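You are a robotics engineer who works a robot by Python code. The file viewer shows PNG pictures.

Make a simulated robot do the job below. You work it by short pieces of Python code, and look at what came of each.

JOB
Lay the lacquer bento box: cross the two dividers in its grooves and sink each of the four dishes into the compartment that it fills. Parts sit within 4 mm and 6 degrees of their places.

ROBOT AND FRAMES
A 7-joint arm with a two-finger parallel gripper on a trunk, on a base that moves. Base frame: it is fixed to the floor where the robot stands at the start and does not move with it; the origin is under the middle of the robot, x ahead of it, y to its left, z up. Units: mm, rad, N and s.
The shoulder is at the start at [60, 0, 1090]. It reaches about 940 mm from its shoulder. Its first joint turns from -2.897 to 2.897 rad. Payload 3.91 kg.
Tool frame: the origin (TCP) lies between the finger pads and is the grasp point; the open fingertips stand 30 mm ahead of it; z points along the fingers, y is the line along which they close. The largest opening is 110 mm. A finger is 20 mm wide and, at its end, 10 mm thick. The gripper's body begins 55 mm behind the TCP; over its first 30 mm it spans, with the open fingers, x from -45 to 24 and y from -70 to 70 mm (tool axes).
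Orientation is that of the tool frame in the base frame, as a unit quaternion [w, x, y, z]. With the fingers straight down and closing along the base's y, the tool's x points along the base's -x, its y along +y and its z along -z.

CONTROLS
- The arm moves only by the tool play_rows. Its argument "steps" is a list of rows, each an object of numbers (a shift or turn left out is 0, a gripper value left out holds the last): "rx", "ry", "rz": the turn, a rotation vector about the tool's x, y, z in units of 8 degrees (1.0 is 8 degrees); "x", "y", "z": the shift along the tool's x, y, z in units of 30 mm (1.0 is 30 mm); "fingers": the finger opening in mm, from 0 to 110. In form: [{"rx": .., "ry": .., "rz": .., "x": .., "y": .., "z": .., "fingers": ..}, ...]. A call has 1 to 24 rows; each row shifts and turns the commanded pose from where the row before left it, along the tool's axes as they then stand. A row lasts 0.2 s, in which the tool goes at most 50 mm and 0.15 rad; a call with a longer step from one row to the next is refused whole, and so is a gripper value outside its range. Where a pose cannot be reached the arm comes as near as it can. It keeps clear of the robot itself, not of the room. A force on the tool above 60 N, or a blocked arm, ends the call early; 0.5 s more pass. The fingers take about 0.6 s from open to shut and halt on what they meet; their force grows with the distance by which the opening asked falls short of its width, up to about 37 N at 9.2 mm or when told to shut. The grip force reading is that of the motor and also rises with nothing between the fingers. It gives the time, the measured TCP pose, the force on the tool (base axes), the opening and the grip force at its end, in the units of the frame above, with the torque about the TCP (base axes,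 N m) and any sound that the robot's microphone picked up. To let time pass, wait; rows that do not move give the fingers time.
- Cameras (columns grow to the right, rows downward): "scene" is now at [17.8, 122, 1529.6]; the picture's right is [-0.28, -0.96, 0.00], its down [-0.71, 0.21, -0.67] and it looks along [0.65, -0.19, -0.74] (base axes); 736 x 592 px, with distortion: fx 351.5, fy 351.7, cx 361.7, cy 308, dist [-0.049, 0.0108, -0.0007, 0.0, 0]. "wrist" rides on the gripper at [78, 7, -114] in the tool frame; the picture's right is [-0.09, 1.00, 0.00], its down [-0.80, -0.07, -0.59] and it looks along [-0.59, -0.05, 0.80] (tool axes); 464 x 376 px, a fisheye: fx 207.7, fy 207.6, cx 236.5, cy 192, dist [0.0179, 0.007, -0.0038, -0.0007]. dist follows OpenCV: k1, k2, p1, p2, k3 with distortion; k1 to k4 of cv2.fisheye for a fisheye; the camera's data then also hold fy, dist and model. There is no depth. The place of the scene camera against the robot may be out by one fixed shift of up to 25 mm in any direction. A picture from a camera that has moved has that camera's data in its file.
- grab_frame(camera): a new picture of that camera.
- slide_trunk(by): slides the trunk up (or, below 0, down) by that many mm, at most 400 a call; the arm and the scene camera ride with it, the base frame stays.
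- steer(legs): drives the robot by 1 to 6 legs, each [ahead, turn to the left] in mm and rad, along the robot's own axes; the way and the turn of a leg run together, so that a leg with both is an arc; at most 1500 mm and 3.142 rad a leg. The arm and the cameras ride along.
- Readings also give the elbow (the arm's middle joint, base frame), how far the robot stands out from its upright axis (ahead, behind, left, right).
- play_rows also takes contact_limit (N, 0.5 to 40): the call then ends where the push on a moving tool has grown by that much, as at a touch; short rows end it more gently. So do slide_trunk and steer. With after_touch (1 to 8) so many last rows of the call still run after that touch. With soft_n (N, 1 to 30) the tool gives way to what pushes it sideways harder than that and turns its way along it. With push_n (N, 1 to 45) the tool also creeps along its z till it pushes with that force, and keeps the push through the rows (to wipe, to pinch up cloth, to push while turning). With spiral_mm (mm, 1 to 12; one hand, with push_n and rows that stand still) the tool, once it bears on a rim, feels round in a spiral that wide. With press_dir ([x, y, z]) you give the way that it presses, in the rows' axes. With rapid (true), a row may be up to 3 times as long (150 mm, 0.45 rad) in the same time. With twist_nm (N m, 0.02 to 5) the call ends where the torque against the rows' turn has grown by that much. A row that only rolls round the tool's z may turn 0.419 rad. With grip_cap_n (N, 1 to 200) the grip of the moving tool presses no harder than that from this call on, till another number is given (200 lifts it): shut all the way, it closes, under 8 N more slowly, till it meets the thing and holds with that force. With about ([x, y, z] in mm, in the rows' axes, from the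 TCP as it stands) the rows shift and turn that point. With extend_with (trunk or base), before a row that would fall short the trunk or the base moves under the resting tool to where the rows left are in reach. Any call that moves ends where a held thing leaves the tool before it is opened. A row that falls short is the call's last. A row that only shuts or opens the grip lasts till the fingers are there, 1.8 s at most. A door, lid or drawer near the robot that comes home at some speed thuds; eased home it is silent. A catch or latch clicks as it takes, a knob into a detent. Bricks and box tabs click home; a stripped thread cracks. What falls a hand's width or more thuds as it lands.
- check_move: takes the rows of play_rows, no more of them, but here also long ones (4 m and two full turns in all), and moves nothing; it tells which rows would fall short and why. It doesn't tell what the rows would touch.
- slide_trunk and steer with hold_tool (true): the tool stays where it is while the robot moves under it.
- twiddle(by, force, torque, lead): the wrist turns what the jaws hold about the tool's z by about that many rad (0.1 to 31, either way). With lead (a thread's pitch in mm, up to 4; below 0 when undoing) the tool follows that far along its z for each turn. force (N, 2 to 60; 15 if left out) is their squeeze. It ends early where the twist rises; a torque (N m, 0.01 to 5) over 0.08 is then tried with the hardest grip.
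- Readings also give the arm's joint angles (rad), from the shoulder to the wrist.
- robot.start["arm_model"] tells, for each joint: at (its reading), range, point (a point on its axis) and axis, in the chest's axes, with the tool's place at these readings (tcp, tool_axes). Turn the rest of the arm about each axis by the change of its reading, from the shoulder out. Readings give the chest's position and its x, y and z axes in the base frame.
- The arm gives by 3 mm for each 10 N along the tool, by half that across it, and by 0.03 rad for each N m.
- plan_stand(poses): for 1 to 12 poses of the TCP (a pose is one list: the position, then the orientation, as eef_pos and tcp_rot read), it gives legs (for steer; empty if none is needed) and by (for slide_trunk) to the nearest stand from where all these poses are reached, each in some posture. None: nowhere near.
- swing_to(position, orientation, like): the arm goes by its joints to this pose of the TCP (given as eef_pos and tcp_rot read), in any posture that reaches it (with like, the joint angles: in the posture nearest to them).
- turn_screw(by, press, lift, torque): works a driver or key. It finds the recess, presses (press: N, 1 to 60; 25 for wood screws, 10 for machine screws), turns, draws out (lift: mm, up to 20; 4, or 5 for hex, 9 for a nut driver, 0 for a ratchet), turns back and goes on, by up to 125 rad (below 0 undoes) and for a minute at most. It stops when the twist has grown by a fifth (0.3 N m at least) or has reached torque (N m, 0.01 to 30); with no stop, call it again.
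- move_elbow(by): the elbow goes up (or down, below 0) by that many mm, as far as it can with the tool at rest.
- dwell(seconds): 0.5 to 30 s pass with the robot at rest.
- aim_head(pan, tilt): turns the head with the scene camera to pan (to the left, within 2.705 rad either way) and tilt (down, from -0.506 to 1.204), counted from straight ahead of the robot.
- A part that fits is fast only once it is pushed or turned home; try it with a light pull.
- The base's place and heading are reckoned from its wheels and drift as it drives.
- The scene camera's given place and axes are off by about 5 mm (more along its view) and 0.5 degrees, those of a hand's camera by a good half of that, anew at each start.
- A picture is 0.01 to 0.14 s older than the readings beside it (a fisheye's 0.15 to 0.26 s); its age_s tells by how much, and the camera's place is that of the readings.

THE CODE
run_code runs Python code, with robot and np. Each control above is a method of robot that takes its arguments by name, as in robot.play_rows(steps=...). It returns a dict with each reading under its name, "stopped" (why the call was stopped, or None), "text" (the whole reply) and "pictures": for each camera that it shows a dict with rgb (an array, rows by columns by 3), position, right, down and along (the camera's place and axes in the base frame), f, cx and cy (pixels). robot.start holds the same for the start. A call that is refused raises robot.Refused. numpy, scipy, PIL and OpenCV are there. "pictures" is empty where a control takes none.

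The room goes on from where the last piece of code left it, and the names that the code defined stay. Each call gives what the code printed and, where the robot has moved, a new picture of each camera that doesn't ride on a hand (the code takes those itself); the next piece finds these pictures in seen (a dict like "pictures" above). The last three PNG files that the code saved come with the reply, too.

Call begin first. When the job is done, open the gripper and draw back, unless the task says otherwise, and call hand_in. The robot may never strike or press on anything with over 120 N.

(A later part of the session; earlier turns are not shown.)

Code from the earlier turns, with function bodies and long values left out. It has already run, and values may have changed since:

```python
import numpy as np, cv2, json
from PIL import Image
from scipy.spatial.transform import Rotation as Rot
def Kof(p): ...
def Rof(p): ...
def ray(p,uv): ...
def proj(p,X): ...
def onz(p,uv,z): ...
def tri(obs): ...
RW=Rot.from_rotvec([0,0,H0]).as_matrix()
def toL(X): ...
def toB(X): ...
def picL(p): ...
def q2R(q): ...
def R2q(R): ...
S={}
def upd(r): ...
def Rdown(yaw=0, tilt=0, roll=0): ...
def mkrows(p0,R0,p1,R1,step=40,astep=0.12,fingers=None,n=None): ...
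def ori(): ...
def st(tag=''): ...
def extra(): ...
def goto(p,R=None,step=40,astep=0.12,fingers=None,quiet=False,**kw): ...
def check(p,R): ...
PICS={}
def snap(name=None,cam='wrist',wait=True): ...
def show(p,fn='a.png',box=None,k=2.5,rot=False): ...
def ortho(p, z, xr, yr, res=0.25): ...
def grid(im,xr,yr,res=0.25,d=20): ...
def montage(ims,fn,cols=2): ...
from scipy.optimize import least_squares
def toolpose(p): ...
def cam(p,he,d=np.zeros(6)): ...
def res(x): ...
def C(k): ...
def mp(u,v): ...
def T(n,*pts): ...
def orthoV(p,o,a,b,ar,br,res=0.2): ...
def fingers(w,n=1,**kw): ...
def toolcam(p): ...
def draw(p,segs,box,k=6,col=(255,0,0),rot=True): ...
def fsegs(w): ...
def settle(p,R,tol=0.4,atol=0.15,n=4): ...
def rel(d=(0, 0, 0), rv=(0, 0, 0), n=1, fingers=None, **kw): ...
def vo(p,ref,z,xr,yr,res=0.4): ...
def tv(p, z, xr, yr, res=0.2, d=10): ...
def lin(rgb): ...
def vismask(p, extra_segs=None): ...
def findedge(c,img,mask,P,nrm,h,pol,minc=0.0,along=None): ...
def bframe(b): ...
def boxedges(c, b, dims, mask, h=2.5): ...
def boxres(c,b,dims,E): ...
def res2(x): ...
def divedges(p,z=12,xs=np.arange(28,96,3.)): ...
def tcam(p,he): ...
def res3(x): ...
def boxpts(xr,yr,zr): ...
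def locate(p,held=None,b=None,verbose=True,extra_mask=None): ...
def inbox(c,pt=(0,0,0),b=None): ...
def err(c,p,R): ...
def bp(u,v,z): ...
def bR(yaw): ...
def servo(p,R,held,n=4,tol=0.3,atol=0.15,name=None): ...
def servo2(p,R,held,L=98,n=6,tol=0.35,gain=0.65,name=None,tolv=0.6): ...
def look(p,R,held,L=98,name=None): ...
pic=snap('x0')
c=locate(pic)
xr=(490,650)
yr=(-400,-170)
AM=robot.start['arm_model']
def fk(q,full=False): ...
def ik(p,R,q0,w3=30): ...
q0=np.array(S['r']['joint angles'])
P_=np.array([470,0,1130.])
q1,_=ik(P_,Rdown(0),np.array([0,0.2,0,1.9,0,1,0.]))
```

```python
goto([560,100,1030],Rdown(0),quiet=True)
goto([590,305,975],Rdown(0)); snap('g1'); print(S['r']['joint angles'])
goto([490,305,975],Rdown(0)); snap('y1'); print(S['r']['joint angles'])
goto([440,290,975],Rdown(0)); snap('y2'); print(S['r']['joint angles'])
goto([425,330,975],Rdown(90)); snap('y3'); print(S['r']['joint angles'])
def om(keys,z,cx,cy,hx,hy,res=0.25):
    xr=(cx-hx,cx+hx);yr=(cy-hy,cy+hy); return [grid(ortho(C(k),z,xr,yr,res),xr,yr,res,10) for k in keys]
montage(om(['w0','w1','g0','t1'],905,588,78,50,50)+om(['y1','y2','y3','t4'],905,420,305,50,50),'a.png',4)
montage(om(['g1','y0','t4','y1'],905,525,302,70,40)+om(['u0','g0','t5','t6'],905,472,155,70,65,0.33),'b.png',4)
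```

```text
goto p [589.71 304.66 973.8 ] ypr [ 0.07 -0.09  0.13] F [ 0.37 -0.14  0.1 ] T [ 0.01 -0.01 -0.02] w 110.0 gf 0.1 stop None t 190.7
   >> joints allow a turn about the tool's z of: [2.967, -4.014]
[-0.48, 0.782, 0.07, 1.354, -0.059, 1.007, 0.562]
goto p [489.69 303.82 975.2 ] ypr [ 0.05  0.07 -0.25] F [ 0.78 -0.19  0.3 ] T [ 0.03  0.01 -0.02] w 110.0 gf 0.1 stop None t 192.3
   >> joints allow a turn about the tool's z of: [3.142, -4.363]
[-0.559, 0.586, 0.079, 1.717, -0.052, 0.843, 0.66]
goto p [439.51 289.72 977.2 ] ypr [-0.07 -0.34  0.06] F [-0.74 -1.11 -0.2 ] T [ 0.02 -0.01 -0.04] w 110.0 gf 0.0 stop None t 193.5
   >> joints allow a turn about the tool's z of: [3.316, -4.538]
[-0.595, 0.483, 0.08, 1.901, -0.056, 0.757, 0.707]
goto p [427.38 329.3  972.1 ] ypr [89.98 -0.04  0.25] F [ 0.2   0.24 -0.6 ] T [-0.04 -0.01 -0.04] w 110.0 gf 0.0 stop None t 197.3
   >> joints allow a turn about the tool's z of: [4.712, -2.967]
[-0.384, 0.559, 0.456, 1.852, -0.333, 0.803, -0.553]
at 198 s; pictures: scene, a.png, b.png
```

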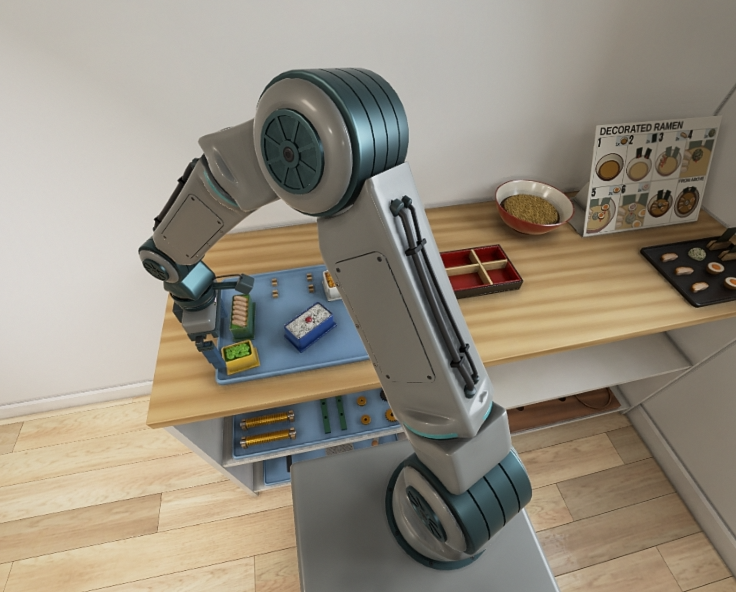

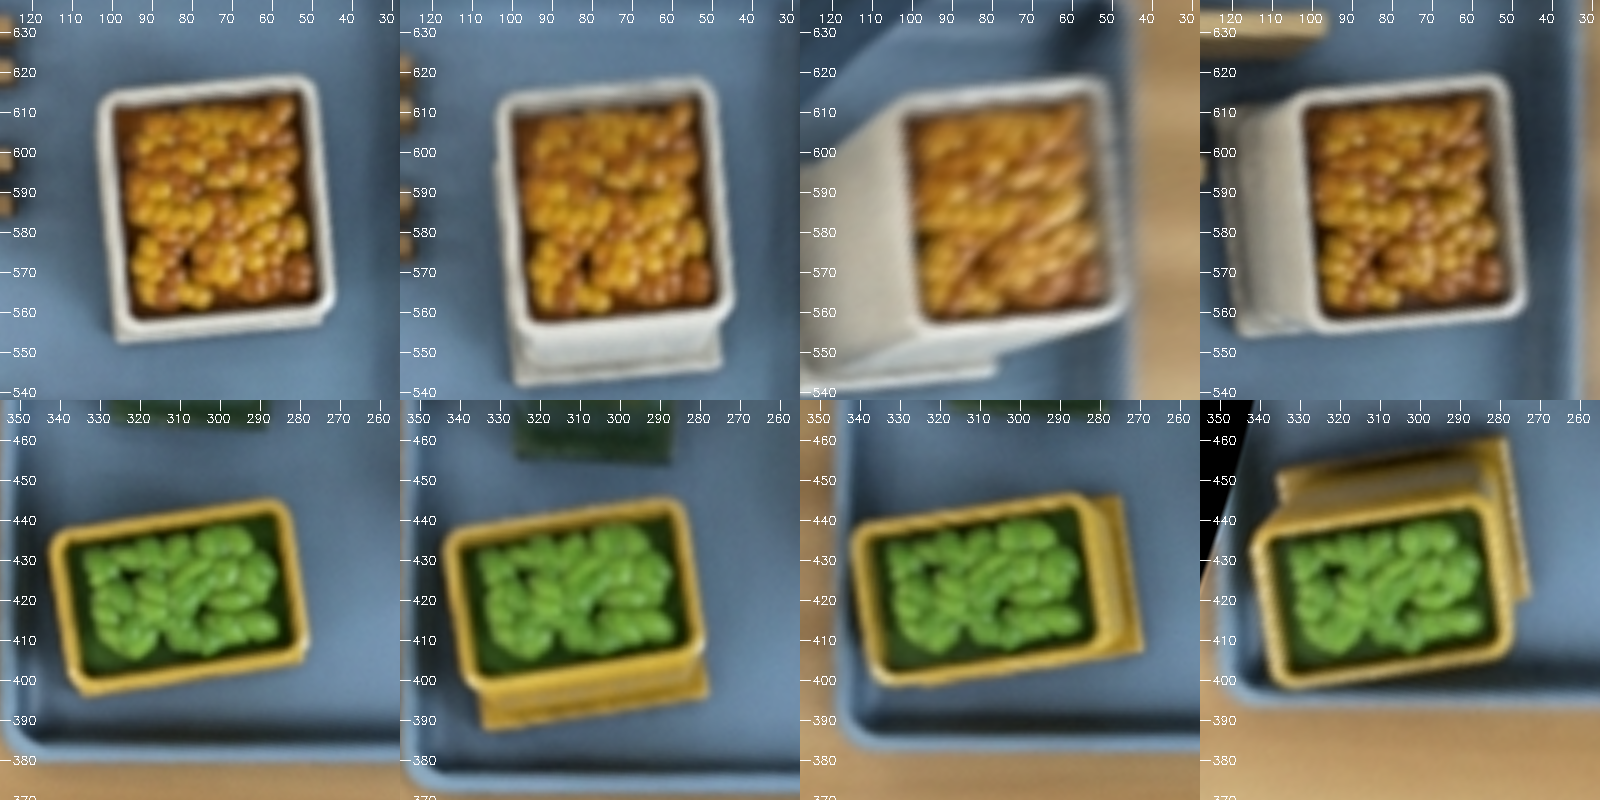

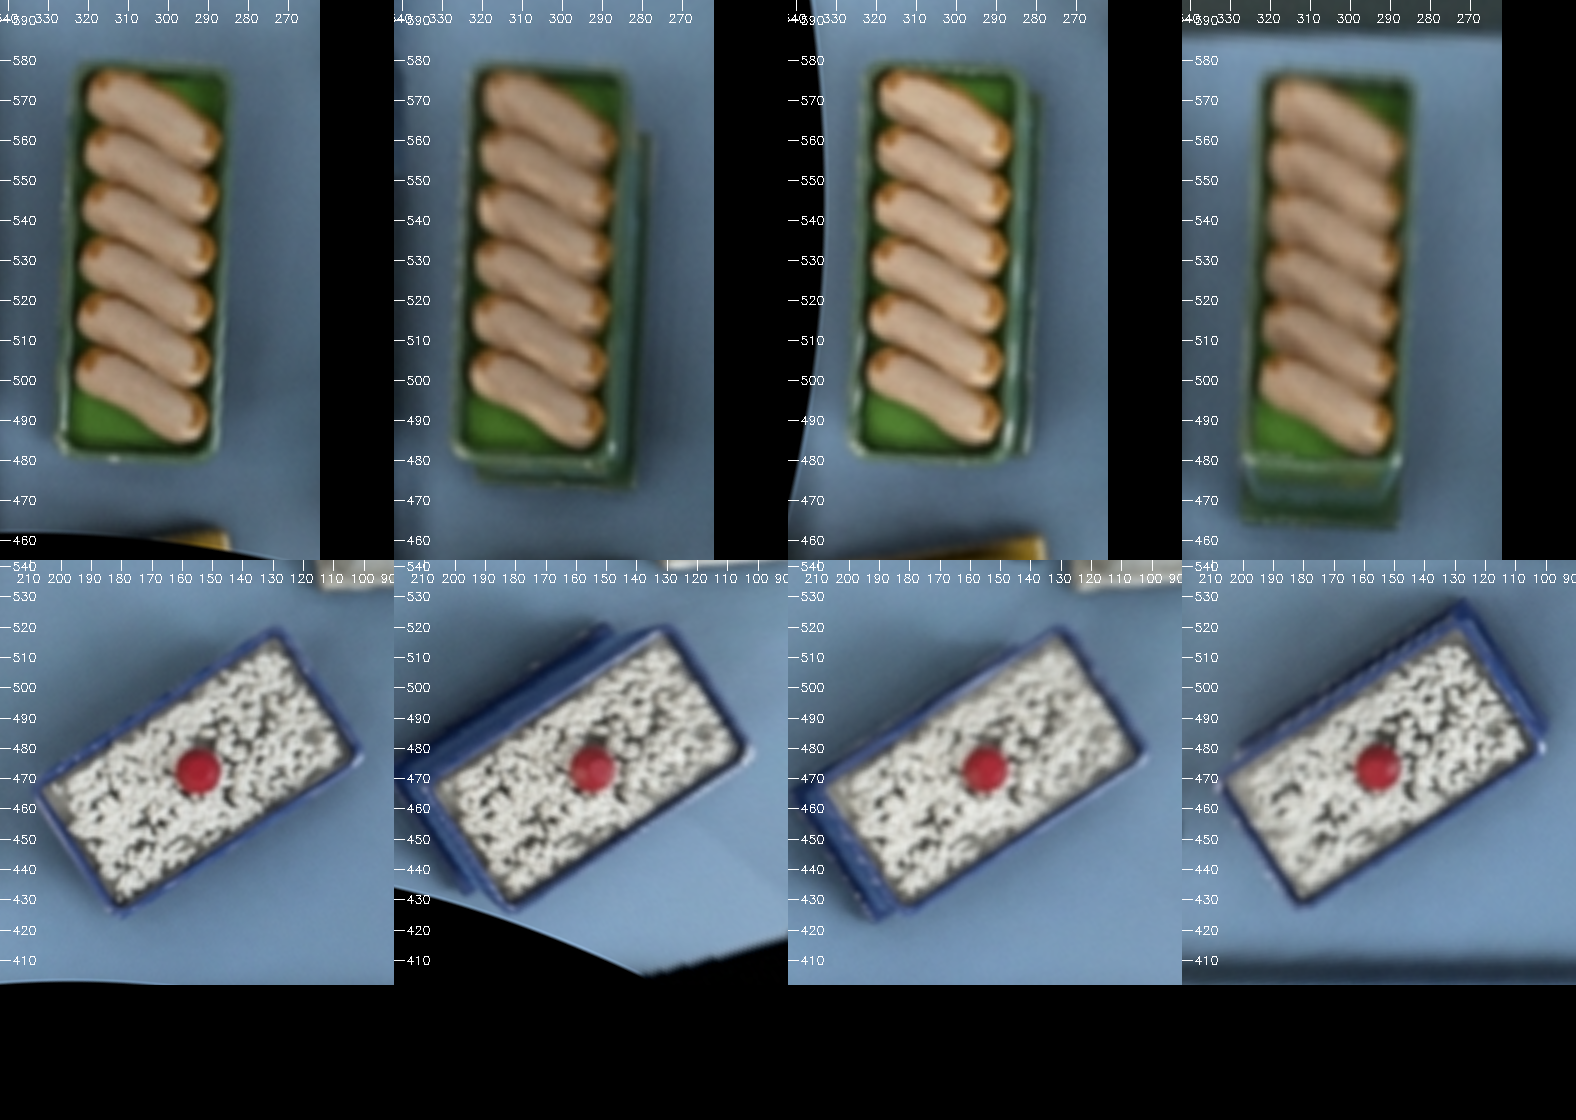

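```python
montage(om(['w1','u0','t1','t3'],861,588,75,55,50)+om(['y2','y3','t4','u0'],861,421,308,50,50),'a.png',4)
ims=[]
for k,o_,a_ in (('w1',[557.5,71.5,0],[0.087,-0.996,0]),('g0',[585,101,0],[-0.996,-0.087,0]),('y2',[402.5,306.5,0],[0.174,-0.985,0]),('w1',[529,285.5,0],[1,-0.04,0])):
    im=orthoV(C(k),o_,a_,[0,0,1],(-60,60),(840,920),0.2)
    for z in range(845,920,5): v=int((920-z)/0.2); cv2.line(im,(0,v),(15,v),(255,255,255),1); cv2.putText(im,str(z),(18,v+4),0,0.4,(255,255,255),1)
    for y in range(-50,60,10): u=int((60+y)/0.2); cv2.line(im,(u,0),(u,10),(255,255,255),1); cv2.putText(im,str(y),(u-12,22),0,0.4,(255,255,255),1)
    ims.append(im)
montage(ims,'b.png',2)
```

```text
at 198 s; pictures: a.png, b.png
```

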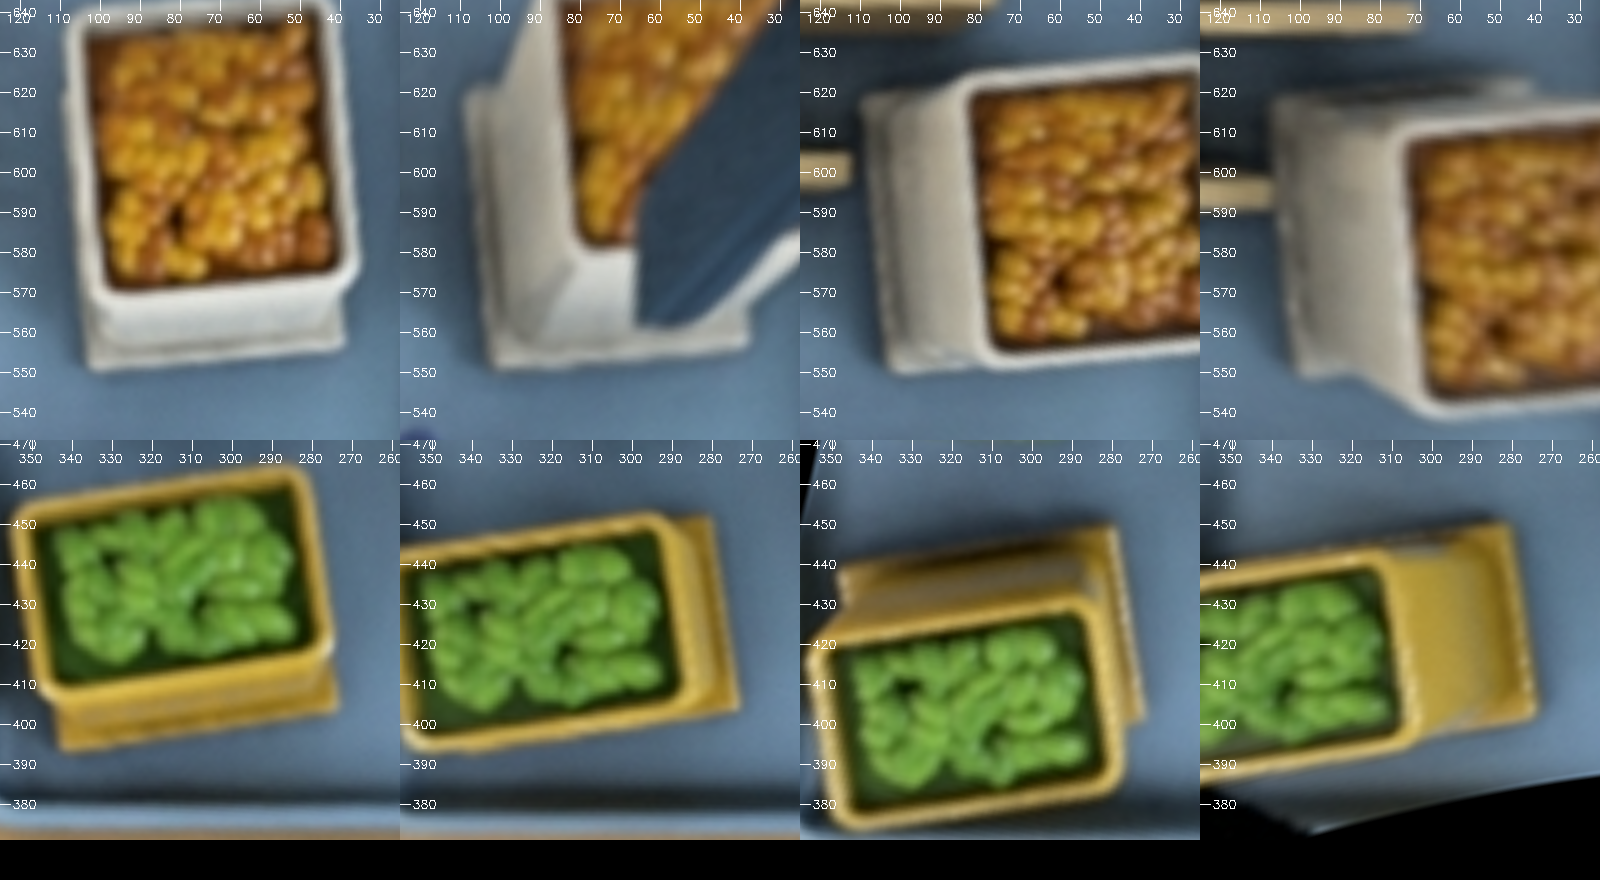

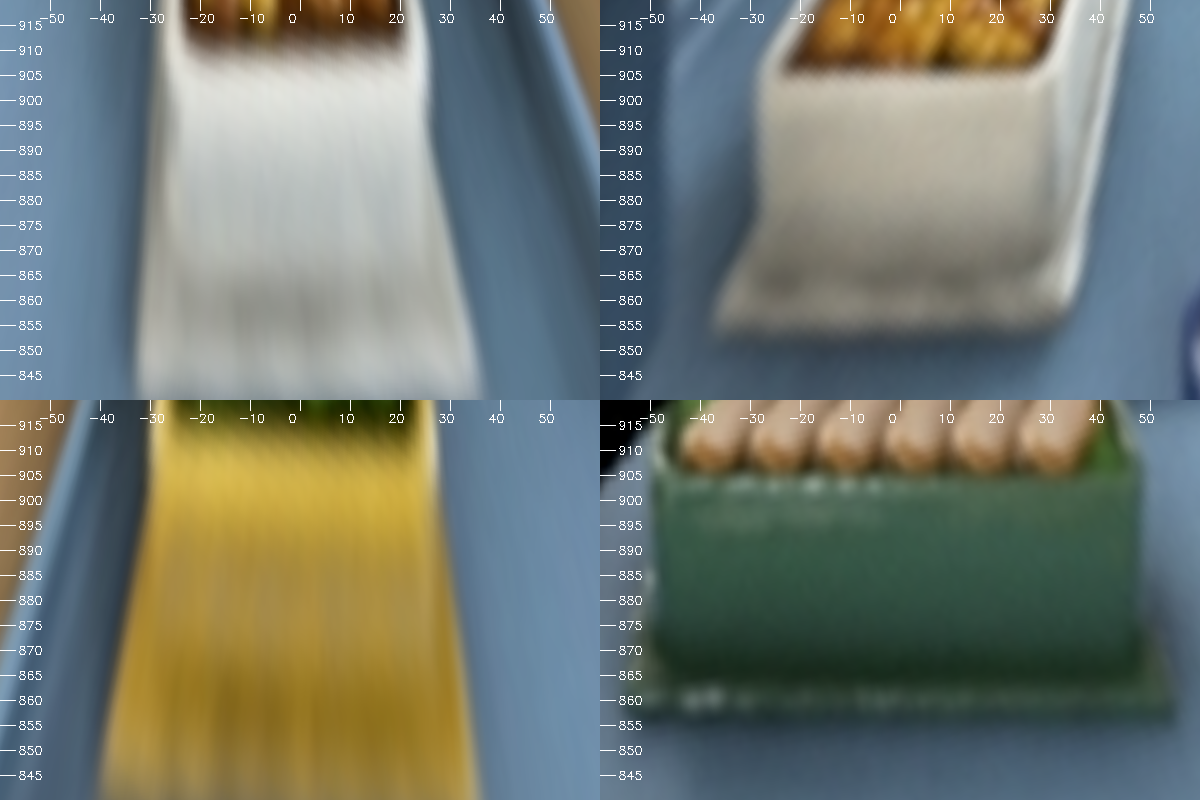

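```python
def rect(im,xr,yr,res,hx,hy,cx=0,cy=0,col=(255,0,0)):
    a=(int(round((yr[1]-cy-hy)/res)),int(round((cx-hx-xr[0])/res)));b=(int(round((yr[1]-cy+hy)/res)),int(round((cx+hx-xr[0])/res)))
    cv2.rectangle(im,a,b,col,1); return im
def dv(pic,z,hx,hy,cx=0,res=0.15):
    xr=(-60,70);yr=(-45,45); return rect(tv(pic,z,xr,yr,res),xr,yr,res,hx,hy,cx)
goto([450,250,1000],Rdown(20),quiet=True)
goto([472.3,154.3,990],Rdown(-56.5),fingers=75)
goto([472.3,154.3,955],Rdown(-56.5),step=20)
pic=snap('u1'); t=toolpose(pic)[0]; print(t,S['r']['joint angles'])
Image.fromarray(dv(pic,t[2]-904.7,49.6,26.7)).save('a.png')
```

```text
goto p [472.88 154.24 990.  ] ypr [-55.96   0.07   0.14] F [-0.13 -0.06  0.  ] T [-0.02  0.02 -0.01] w 74.9 gf 0.3 stop None t 203.2
   >> joints allow a turn about the tool's z of: [2.618, -5.236]
goto p [472.26 155.97 955.7 ] ypr [-56.55  -0.36   0.  ] F [-0.27 -0.43  0.1 ] T [ 0.03 -0.03  0.01] w 74.9 gf 0.0 stop None t 204.1
   >> joints allow a turn about the tool's z of: [2.618, -5.411]
[472.18 155.34 955.34] [-0.487, 0.452, -0.145, 2.049, 0.098, 0.644, 1.267]
at 205 s; pictures: scene, a.png
```

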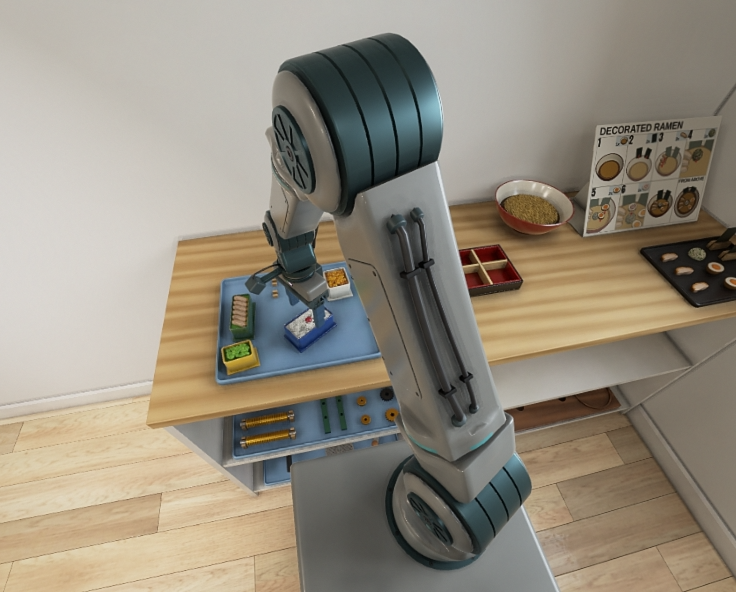

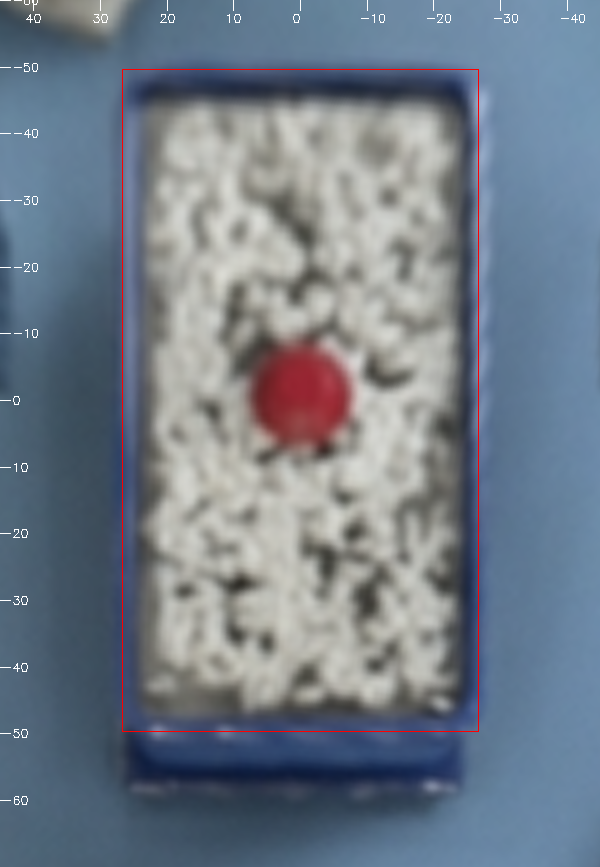

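```python
def tool2L(d): return S['R']@np.array(d,float)
d=tool2L((0.3,-0.3,0)); d[2]=918-t[2]
rel(d,n=4,contact_limit=5); st(); extra()
pa=snap('u2'); za=toolpose(pa)[0][2]; print(za)
fingers(0,grip_cap_n=30); st(); extra()
pb=snap('u3'); st()
rel((0,0,12),n=3); st(); extra()
pc=snap('u4'); st(); extra()
montage([dv(p_,13.3,49.6,26.7) for p_ in(pa,pb,pc)],'a.png',3)
```

```text
p [471.69 156.73 919.2 ] ypr [-56.55  -0.36   0.  ] F [ 0.26  0.12 -0.3 ] T [-0.    0.04 -0.01] w 74.9 gf 0.0 stop None t 206.4
   >> joints allow a turn about the tool's z of: [2.618, -5.411]
918.0140443176006
 p [471.62 156.54 918.8 ] ypr [-56.54  -0.33  -0.11] F [-0.54 -0.01  1.  ] T [0.13 0.05 0.01] w 55.4 gf 29.8 stop None t 208.1
   >> mean force: [-0.13, 0.4, 0.2]
   >> joints allow a turn about the tool's z of: [2.618, -5.411]
 p [471.62 156.54 918.8 ] ypr [-56.54  -0.33  -0.11] F [ 0.84  0.53 -0.2 ] T [-0.12 -0.04 -0.08] w 55.4 gf 29.6 stop None t 208.6
 p [473.08 156.73 929.6 ] ypr [-56.54  -0.33  -0.11] F [-0.36  0.46 -2.7 ] T [-0.02 -0.    0.03] w 55.4 gf 29.9 stop None t 209.6
   >> joints allow a turn about the tool's z of: [2.618, -5.411]
 p [473.21 156.79 929.6 ] ypr [-56.54  -0.33  -0.11] F [-0.18  0.93 -3.2 ] T [-0.02 -0.02 -0.02] w 55.4 gf 29.6 stop None t 210.1
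   >> mean force: [-0.19, -0.18, -2.55]
at 210 s; pictures: scene, a.png
```

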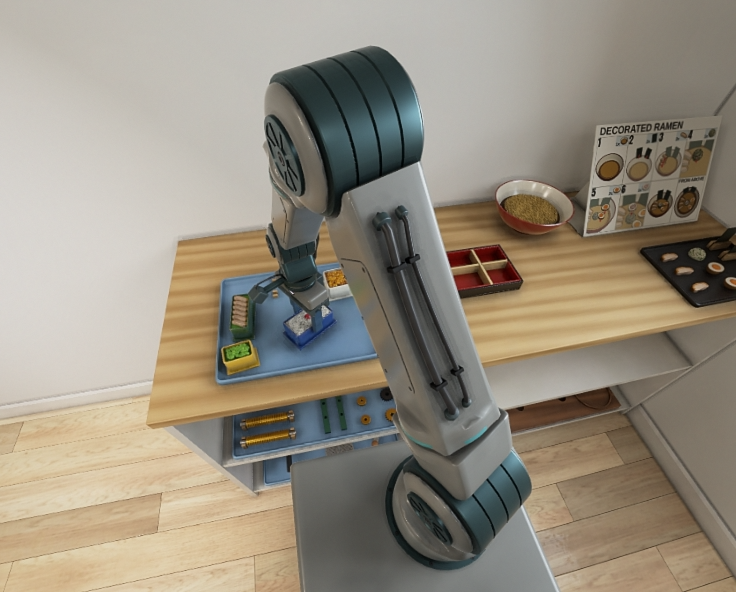

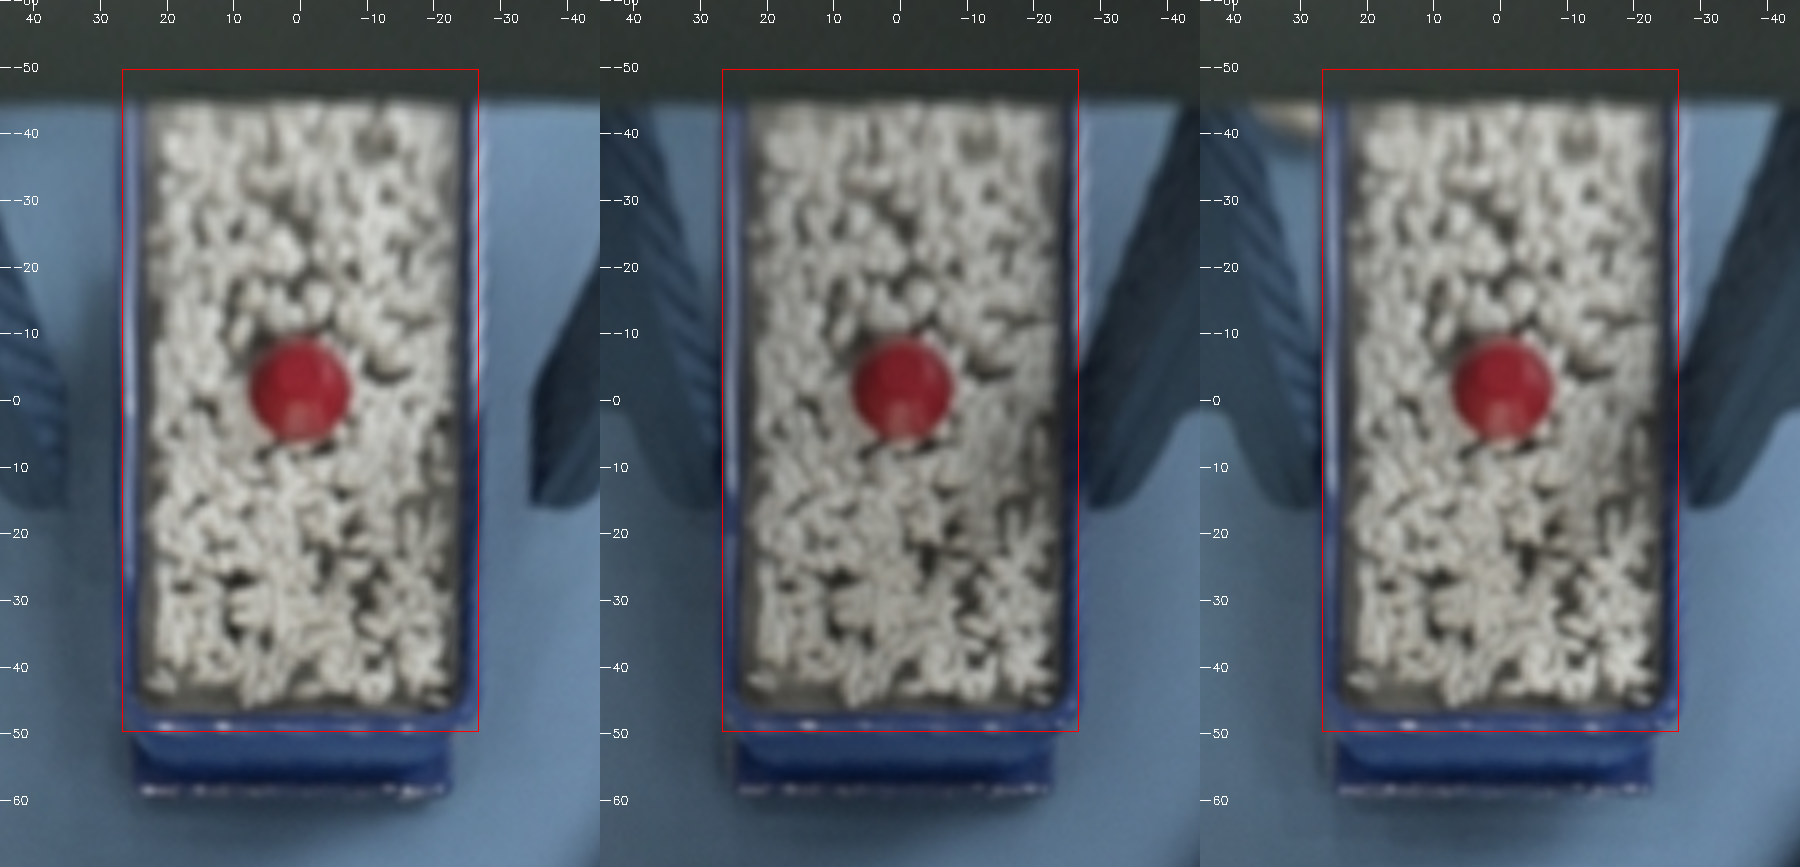

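```python
rel((0,0,65),n=4); st()
goto(bp(-28.9,39.15,985),bR(-90),step=25,astep=0.08)
pic=snap('u5')
HELD=[boxpts((-51,51),(-28,28),(8,14)).tolist()+boxpts((-56,56),(-33,33),(56,60)).tolist()]
HELD=[np.array(HELD[0])]
c=locate(pic,HELD); print(err(c,bp(-28.9,39.15,950),bR(-90)))
xr=(-20,80);yr=(-45,45)
montage([rect(tv(p_,58,xr,yr,0.15),xr,yr,0.15,55,32) for p_ in (PICS['u4'],pic)],'a.png'); show(pic,'b.png',rot=True,k=2)
```

```text
p [471.52 156.57 995.6 ] ypr [-56.54  -0.33  -0.11] F [-0.16 -0.15 -2.8 ] T [-0.01 -0.02 -0.02] w 55.4 gf 29.5 stop None t 211.3
goto p [ 539.6  -245.18  983.8 ] ypr [-90.02   0.12   0.22] F [-0.04 -0.09 -1.8 ] T [0.03 0.01 0.  ] w 55.4 gf 29.4 stop None t 215.2
   >> joints allow a turn about the tool's z of: [2.618, -4.887]
  locate n 116 [0, 79, 0, 37] med 0.12 d [-0.14  0.2  -0.06] [ 0.06  0.02 -0.13]
(array([  0.65,   0.31, -33.67]), array([-0.17, -0.06,  0.16]))
at 216 s; pictures: scene, a.png, b.png
```

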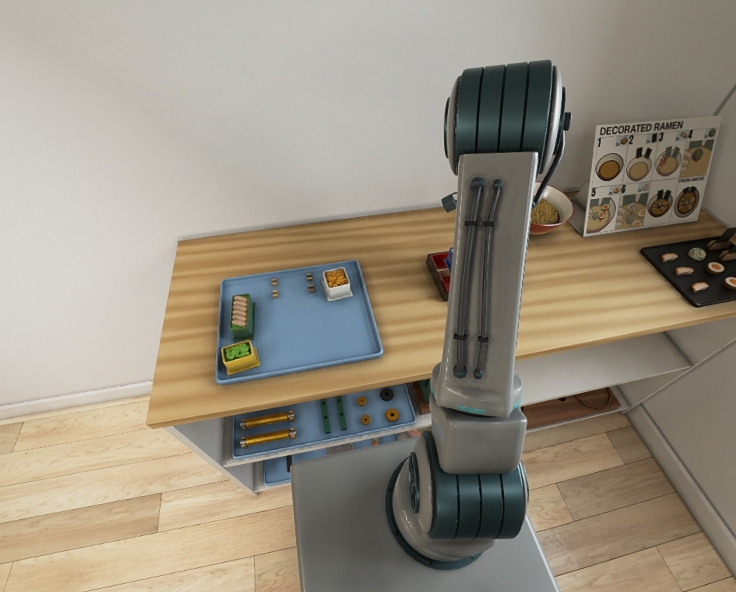

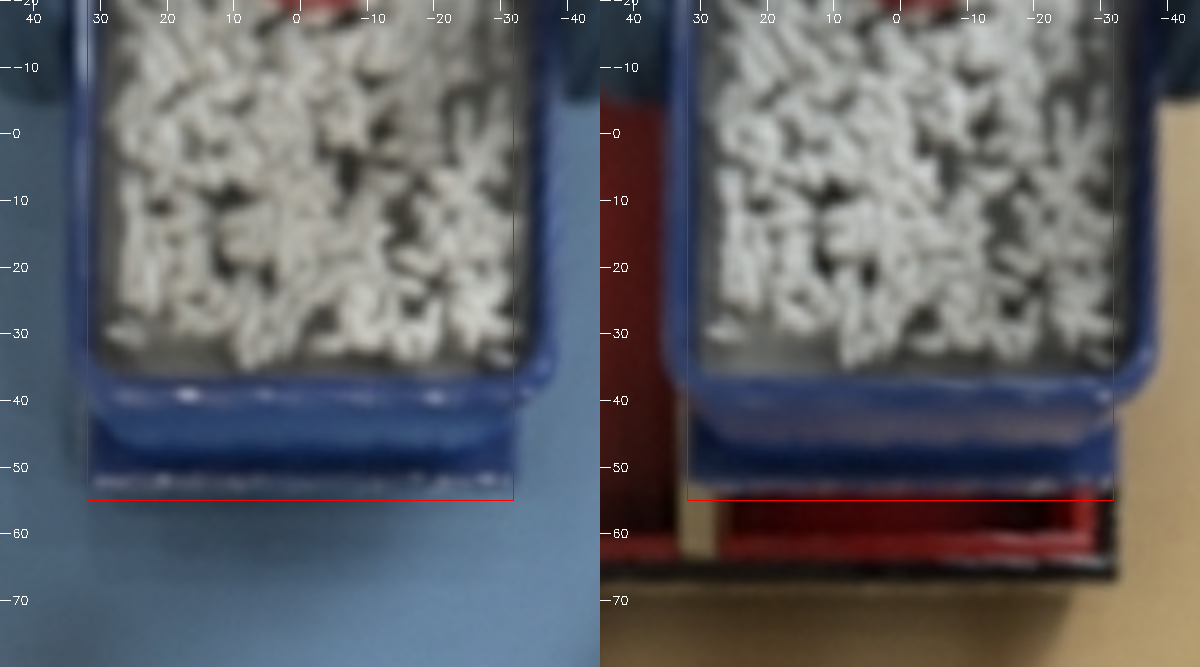

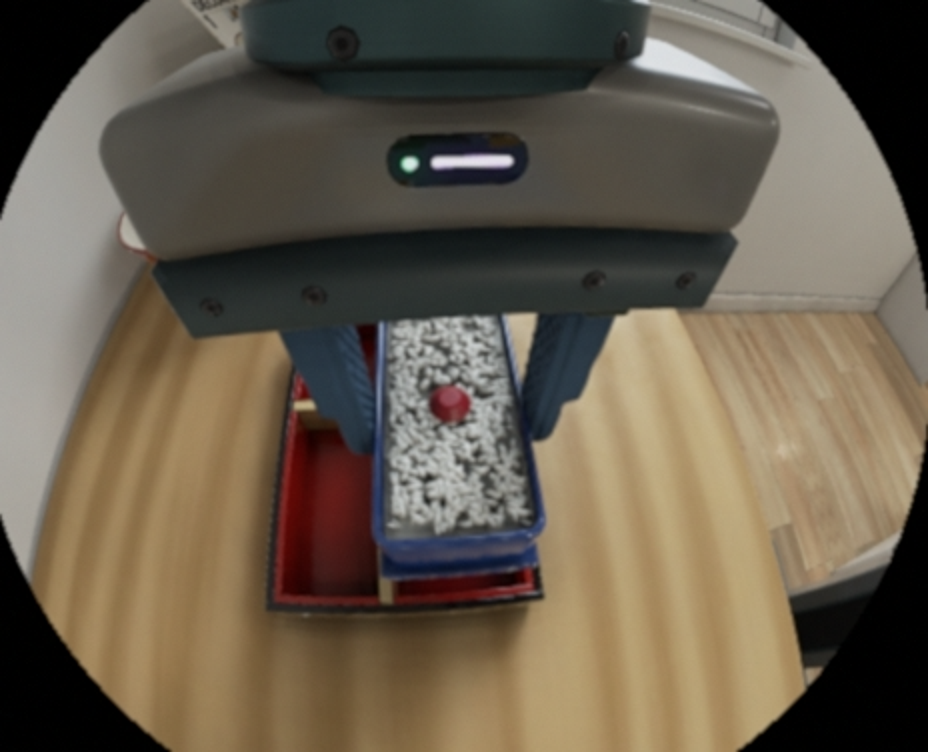

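```python
tg=(bp(-28.6,40.05,947),bR(-90))
d,rv=err(c,tg[0]+[0,0,5],tg[1]); rel(d,rv*[0,0,1],n=3)
c=servo2(*tg,HELD,L=55,n=4,tol=0.65,tolv=0.55,name='u6'); c=locate(PICS['u6'],HELD); st()
pic=PICS['u6']; xr=(-50,80);yr=(-55,105)
Image.fromarray(rect(tv(pic,61,xr,yr,0.15),xr,yr,0.15,55,32,-0.9,-0.3)).save('a.png')
```

```text
err [ 0.18 -0.07 -4.68] [-0.21 -0.13  0.06] worst 0.25
err [ 0.32 -0.15  0.78] [-0.15 -0.12  0.05] worst 0.37
  locate n 100 [2, 78, 0, 20] med 0.12 d [-0.96  1.17 -0.43] [ 0.02  0.05 -0.02]
 p [ 540.97 -244.41  946.7 ] ypr [-90.02   0.09   0.07] F [ 0.23 -0.52 -2.5 ] T [-0.01 -0.03 -0.02] w 55.4 gf 29.5 stop None t 218.3
at 218 s; pictures: scene, a.png
```

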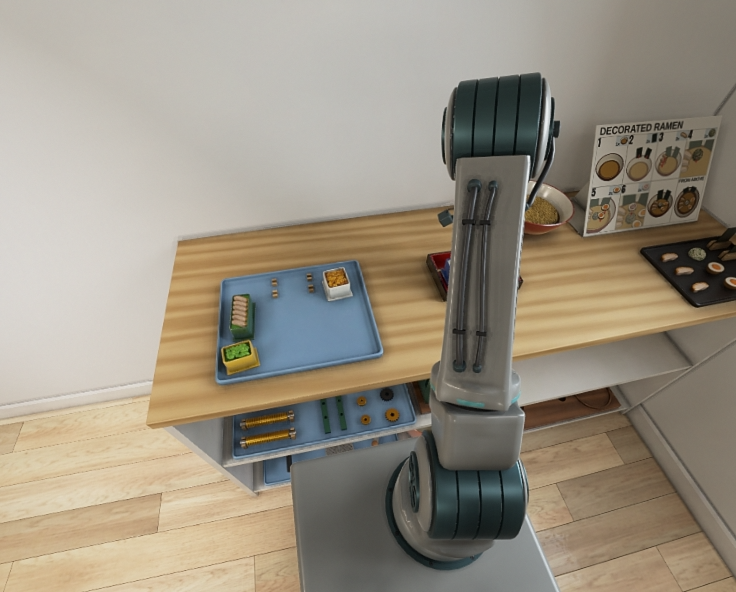

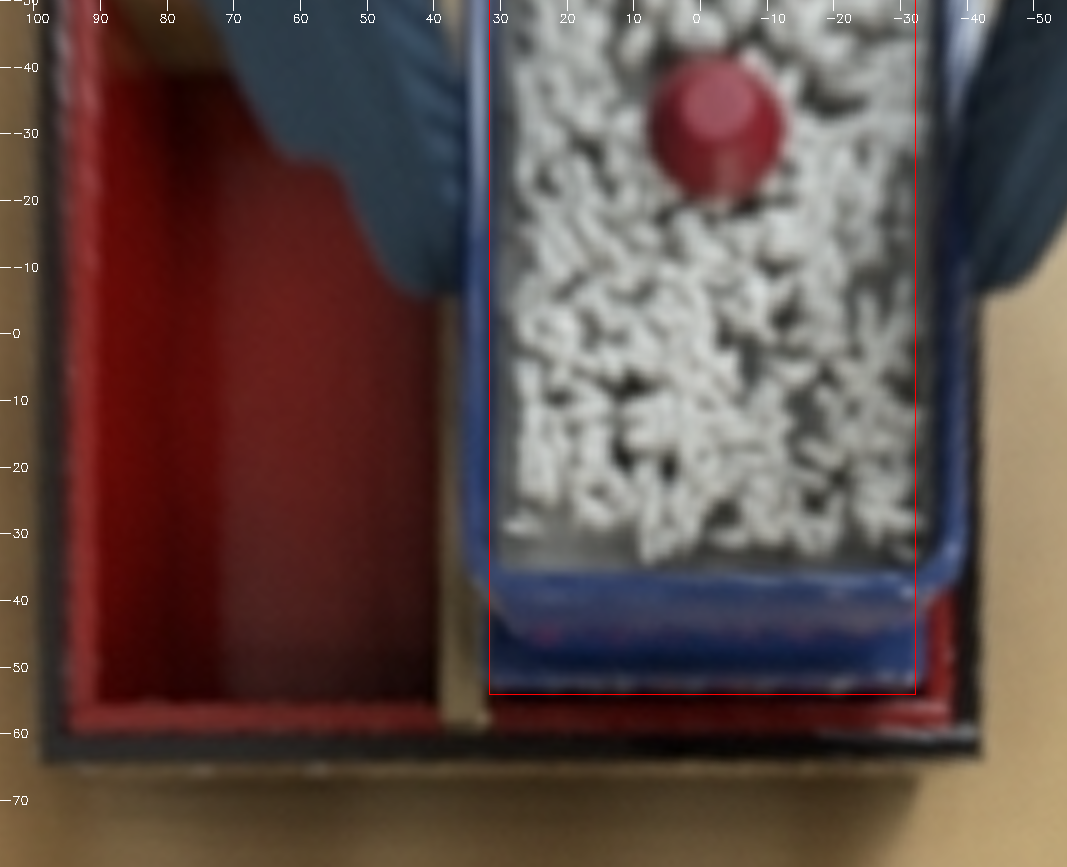

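```python
rel((0,0,-10),n=8,contact_limit=3); st(); extra()
if not S['r']['stopped']:
    rel((0,0,-23),n=20,contact_limit=4); st(); extra()
c=look(*tg,HELD,55,name='u7'); print(c['tp']); extra(); st()
show(PICS['u7'],'b.png',rot=True,k=2)
```

```text
p [ 540.5  -244.24  937.7 ] ypr [-90.02   0.09   0.07] F [-0.89 -0.94 -2.2 ] T [-0.   -0.01 -0.01] w 55.4 gf 29.6 stop None t 220.3
   >> joints allow a turn about the tool's z of: [2.618, -4.887]
 p [ 539.97 -243.93  918.2 ] ypr [-90.18  -0.09  -0.07] F [-0.56  1.07 -1.8 ] T [ 0.   -0.02 -0.02] w 55.4 gf 29.8 stop stopped in row 20: the force on the tool changed by as much as was asked; the commanded pose now lies on the row's line, as far along as the tool got t 224.9
   >> joints allow a turn about the tool's z of: [2.618, -4.887]
   >> stopped in row 20: the force on the tool changed by as much as was asked; the commanded pose now lies on the row's line, as far along as the tool got
err [-0.02  0.17 30.12] [ 0.12 -0.05  0.23] worst 0.27
[ 540.31 -243.31  916.88]
   >> mean force: [-0.24, -0.39, -2.24]
 p [ 540.03 -244.06  918.2 ] ypr [-90.18  -0.09  -0.07] F [-0.39  1.22 -2.8 ] T [-0.   -0.04 -0.01] w 55.4 gf 29.8 stop None t 225.4
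at 225 s; pictures: scene, b.png
```

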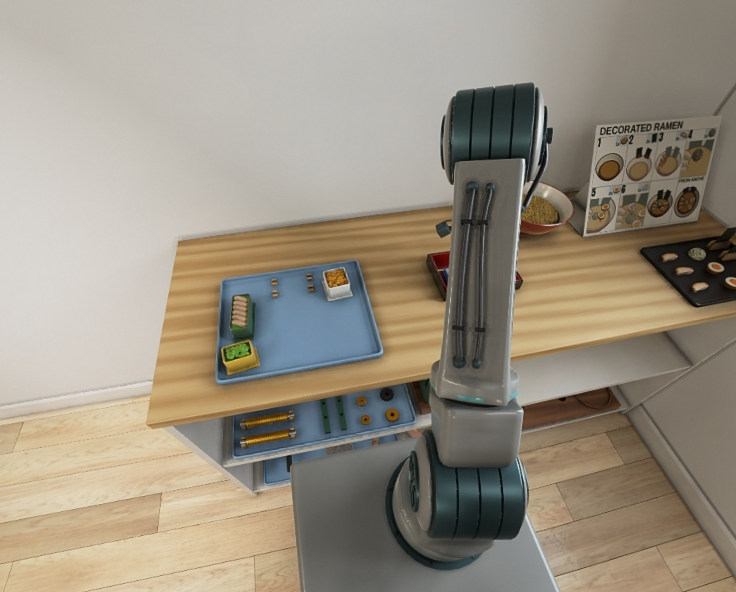

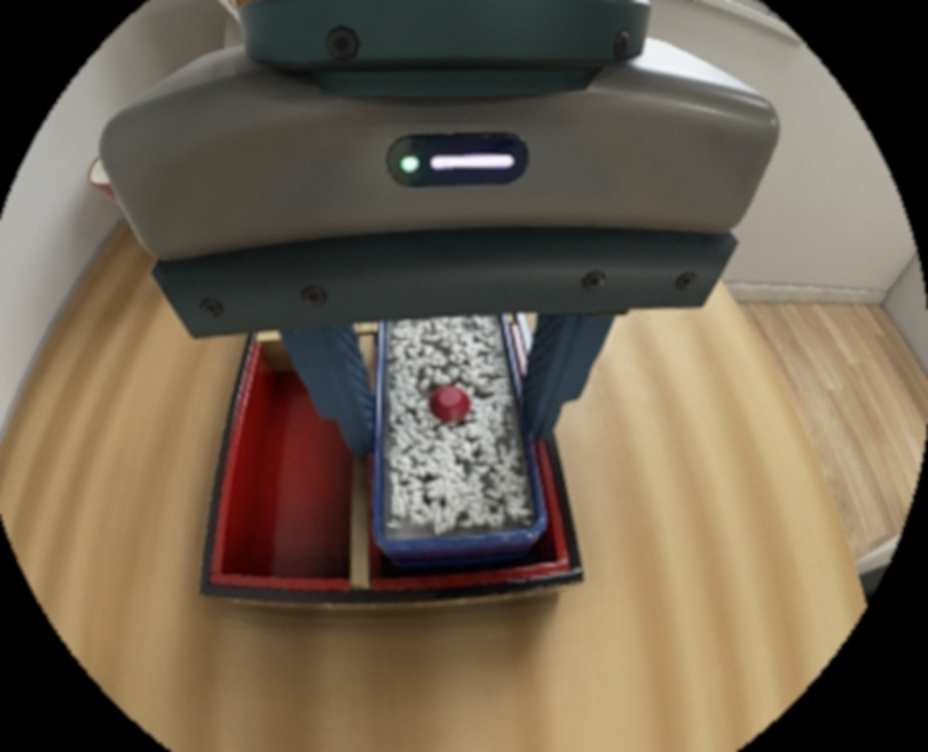

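```python
rel((0,0,-0.8)); upd(robot.dwell(seconds=0.5)); st(); extra()
fingers(62); st(); extra()
rel((0,0,30),n=4,contact_limit=4); st(); extra()
rel((0,0,25),n=2)
pic=snap('u8'); c=locate(pic,[boxpts((-55,55),(-30,30),(66,70))])
xr=(490,650);yr=(-330,-170)
Image.fromarray(grid(ortho(c,903.7,xr,yr,0.2),xr,yr,0.2,10)).save('b.png')
rel((0,0,25),n=1)
goto([529.5,305,995],Rdown(-2.3),fingers=62)
goto([529.5,305,955],Rdown(-2.3),step=20)
pic=snap('g2'); t=toolpose(pic)[0]; print(t,S['r']['joint angles'])
Image.fromarray(dv(pic,t[2]-904.7,49.8,19.6)).save('a.png')
```

```text
p [ 540.07 -243.96  918.  ] ypr [-90.18  -0.25  -0.04] F [-1.09  0.52 -1.1 ] T [-0.08 -0.02 -0.04] w 55.4 gf 29.4 stop None t 226.3
   >> mean force: [-0.98, 0.42, -0.13]
 p [ 541.76 -245.14  917.2 ] ypr [-90.18   0.22   0.29] F [-0.29 -0.21  0.  ] T [ 0.02 -0.01  0.07] w 62.1 gf 0.1 stop None t 226.9
   >> mean force: [-0.67, 0.1, -0.28]
   >> joints allow a turn about the tool's z of: [2.618, -4.887]
 p [ 540.83 -243.93  947.3 ] ypr [-90.18   0.22   0.29] F [-0.25 -0.65  0.2 ] T [ 0.01 -0.03  0.  ] w 62.1 gf 0.1 stop None t 228.5
   >> joints allow a turn about the tool's z of: [2.618, -4.887]
  locate n 147 [36, 74, 0, 37] med 0.15 d [ 0.53  0.84 -0.29] [ 0.06  0.02 -0.15]
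goto p [526.68 304.32 994.9 ] ypr [-2.04 -0.08  0.24] F [0.68 0.38 1.4 ] T [ 0.01  0.05 -0.02] w 62.1 gf 0.0 stop None t 233.8
   >> joints allow a turn about the tool's z of: [3.142, -4.363]
goto p [529.27 304.94 953.2 ] ypr [-2.04 -0.09  0.13] F [ 0.42 -0.59 -0.6 ] T [-0.03  0.01 -0.03] w 62.1 gf 0.1 stop None t 234.7
   >> joints allow a turn about the tool's z of: [3.142, -4.363]
[529.42 304.38 954.19] [-0.532, 0.686, 0.066, 1.602, -0.058, 0.853, 0.66]
at 235 s; pictures: scene, b.png, a.png
```

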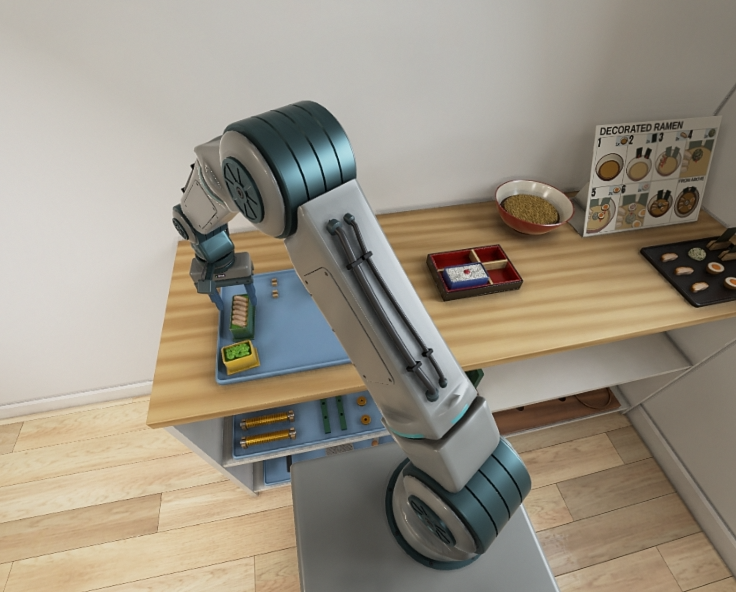

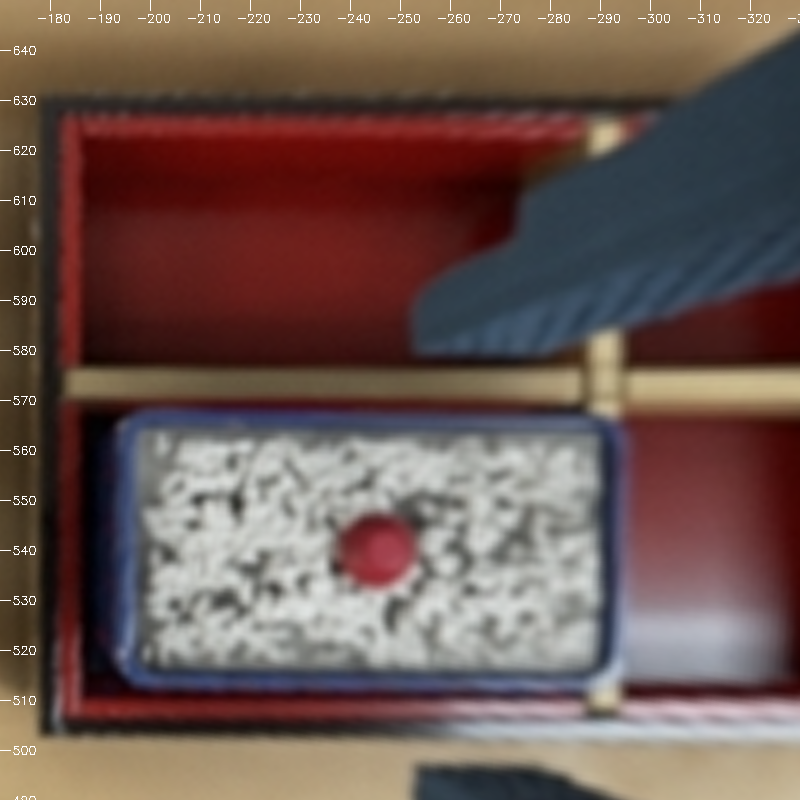

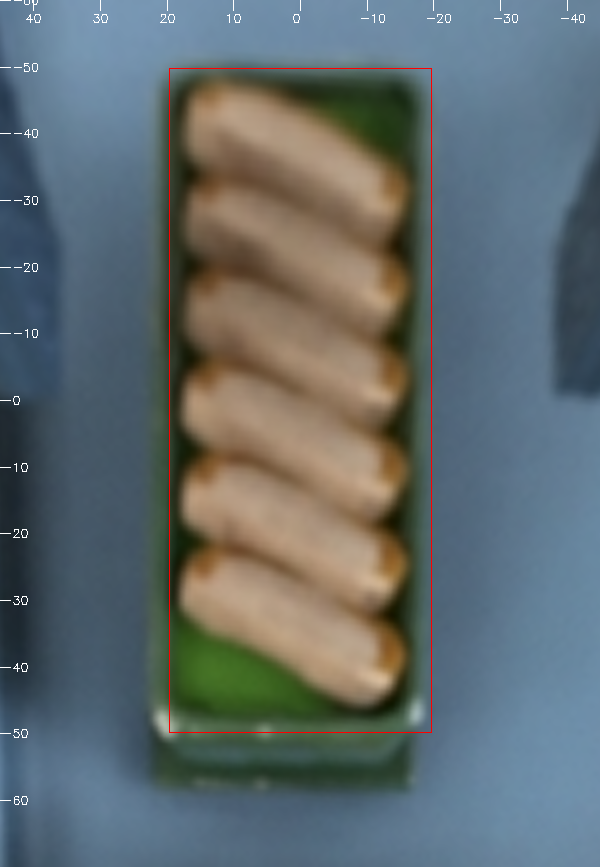

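```python
d=tool2L((0.3,1.3,0)); d[2]=918-t[2]
rel(d,(0,0,-0.45),n=4,contact_limit=5); st(); extra()
pa=snap('g3'); za=toolpose(pa)[0][2]; print(za)
fingers(0,grip_cap_n=30); st(); extra()
pb=snap('g4'); st()
rel((0,0,12),n=3); st(); extra()
pc=snap('g5'); st(); extra()
xr=(-20,80);yr=(-45,45)
montage([dv(p_,13.3,50,20) for p_ in(pa,pc)]+[rect(tv(pc,58,xr,yr,0.15),xr,yr,0.15,55,24.5)],'a.png',3)
```

```text
p [528.4  307.73 917.9 ] ypr [-2.61 -0.1   0.13] F [ 0.27 -0.42 -0.6 ] T [-0.03  0.    0.  ] w 62.1 gf 0.1 stop None t 237.0
   >> joints allow a turn about the tool's z of: [3.142, -4.363]
918.7190278380231
 p [528.17 307.39 918.1 ] ypr [-2.61 -0.08  0.24] F [-0.67 -0.07  1.6 ] T [-0.06  0.02 -0.03] w 41.1 gf 30.2 stop None t 238.9
   >> mean force: [-0.05, -0.09, 0.02]
   >> joints allow a turn about the tool's z of: [3.142, -4.363]
 p [528.17 307.39 918.1 ] ypr [-2.61 -0.08  0.24] F [-0.36  0.46  0.1 ] T [-0.03 -0.05 -0.01] w 41.1 gf 30.0 stop None t 239.4
 p [528.55 305.85 930.4 ] ypr [-2.61 -0.1   0.13] F [ 0.4   0.49 -2.2 ] T [-0.02 -0.02 -0.01] w 41.1 gf 30.1 stop None t 240.4
   >> joints allow a turn about the tool's z of: [3.142, -4.363]
 p [528.64 305.82 930.2 ] ypr [-2.61 -0.1   0.13] F [-0.45  0.49 -2.6 ] T [ 0.   -0.02  0.  ] w 41.1 gf 29.7 stop None t 240.9
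   >> mean force: [-0.1, 0.19, -2.55]
at 241 s; pictures: scene, a.png
```

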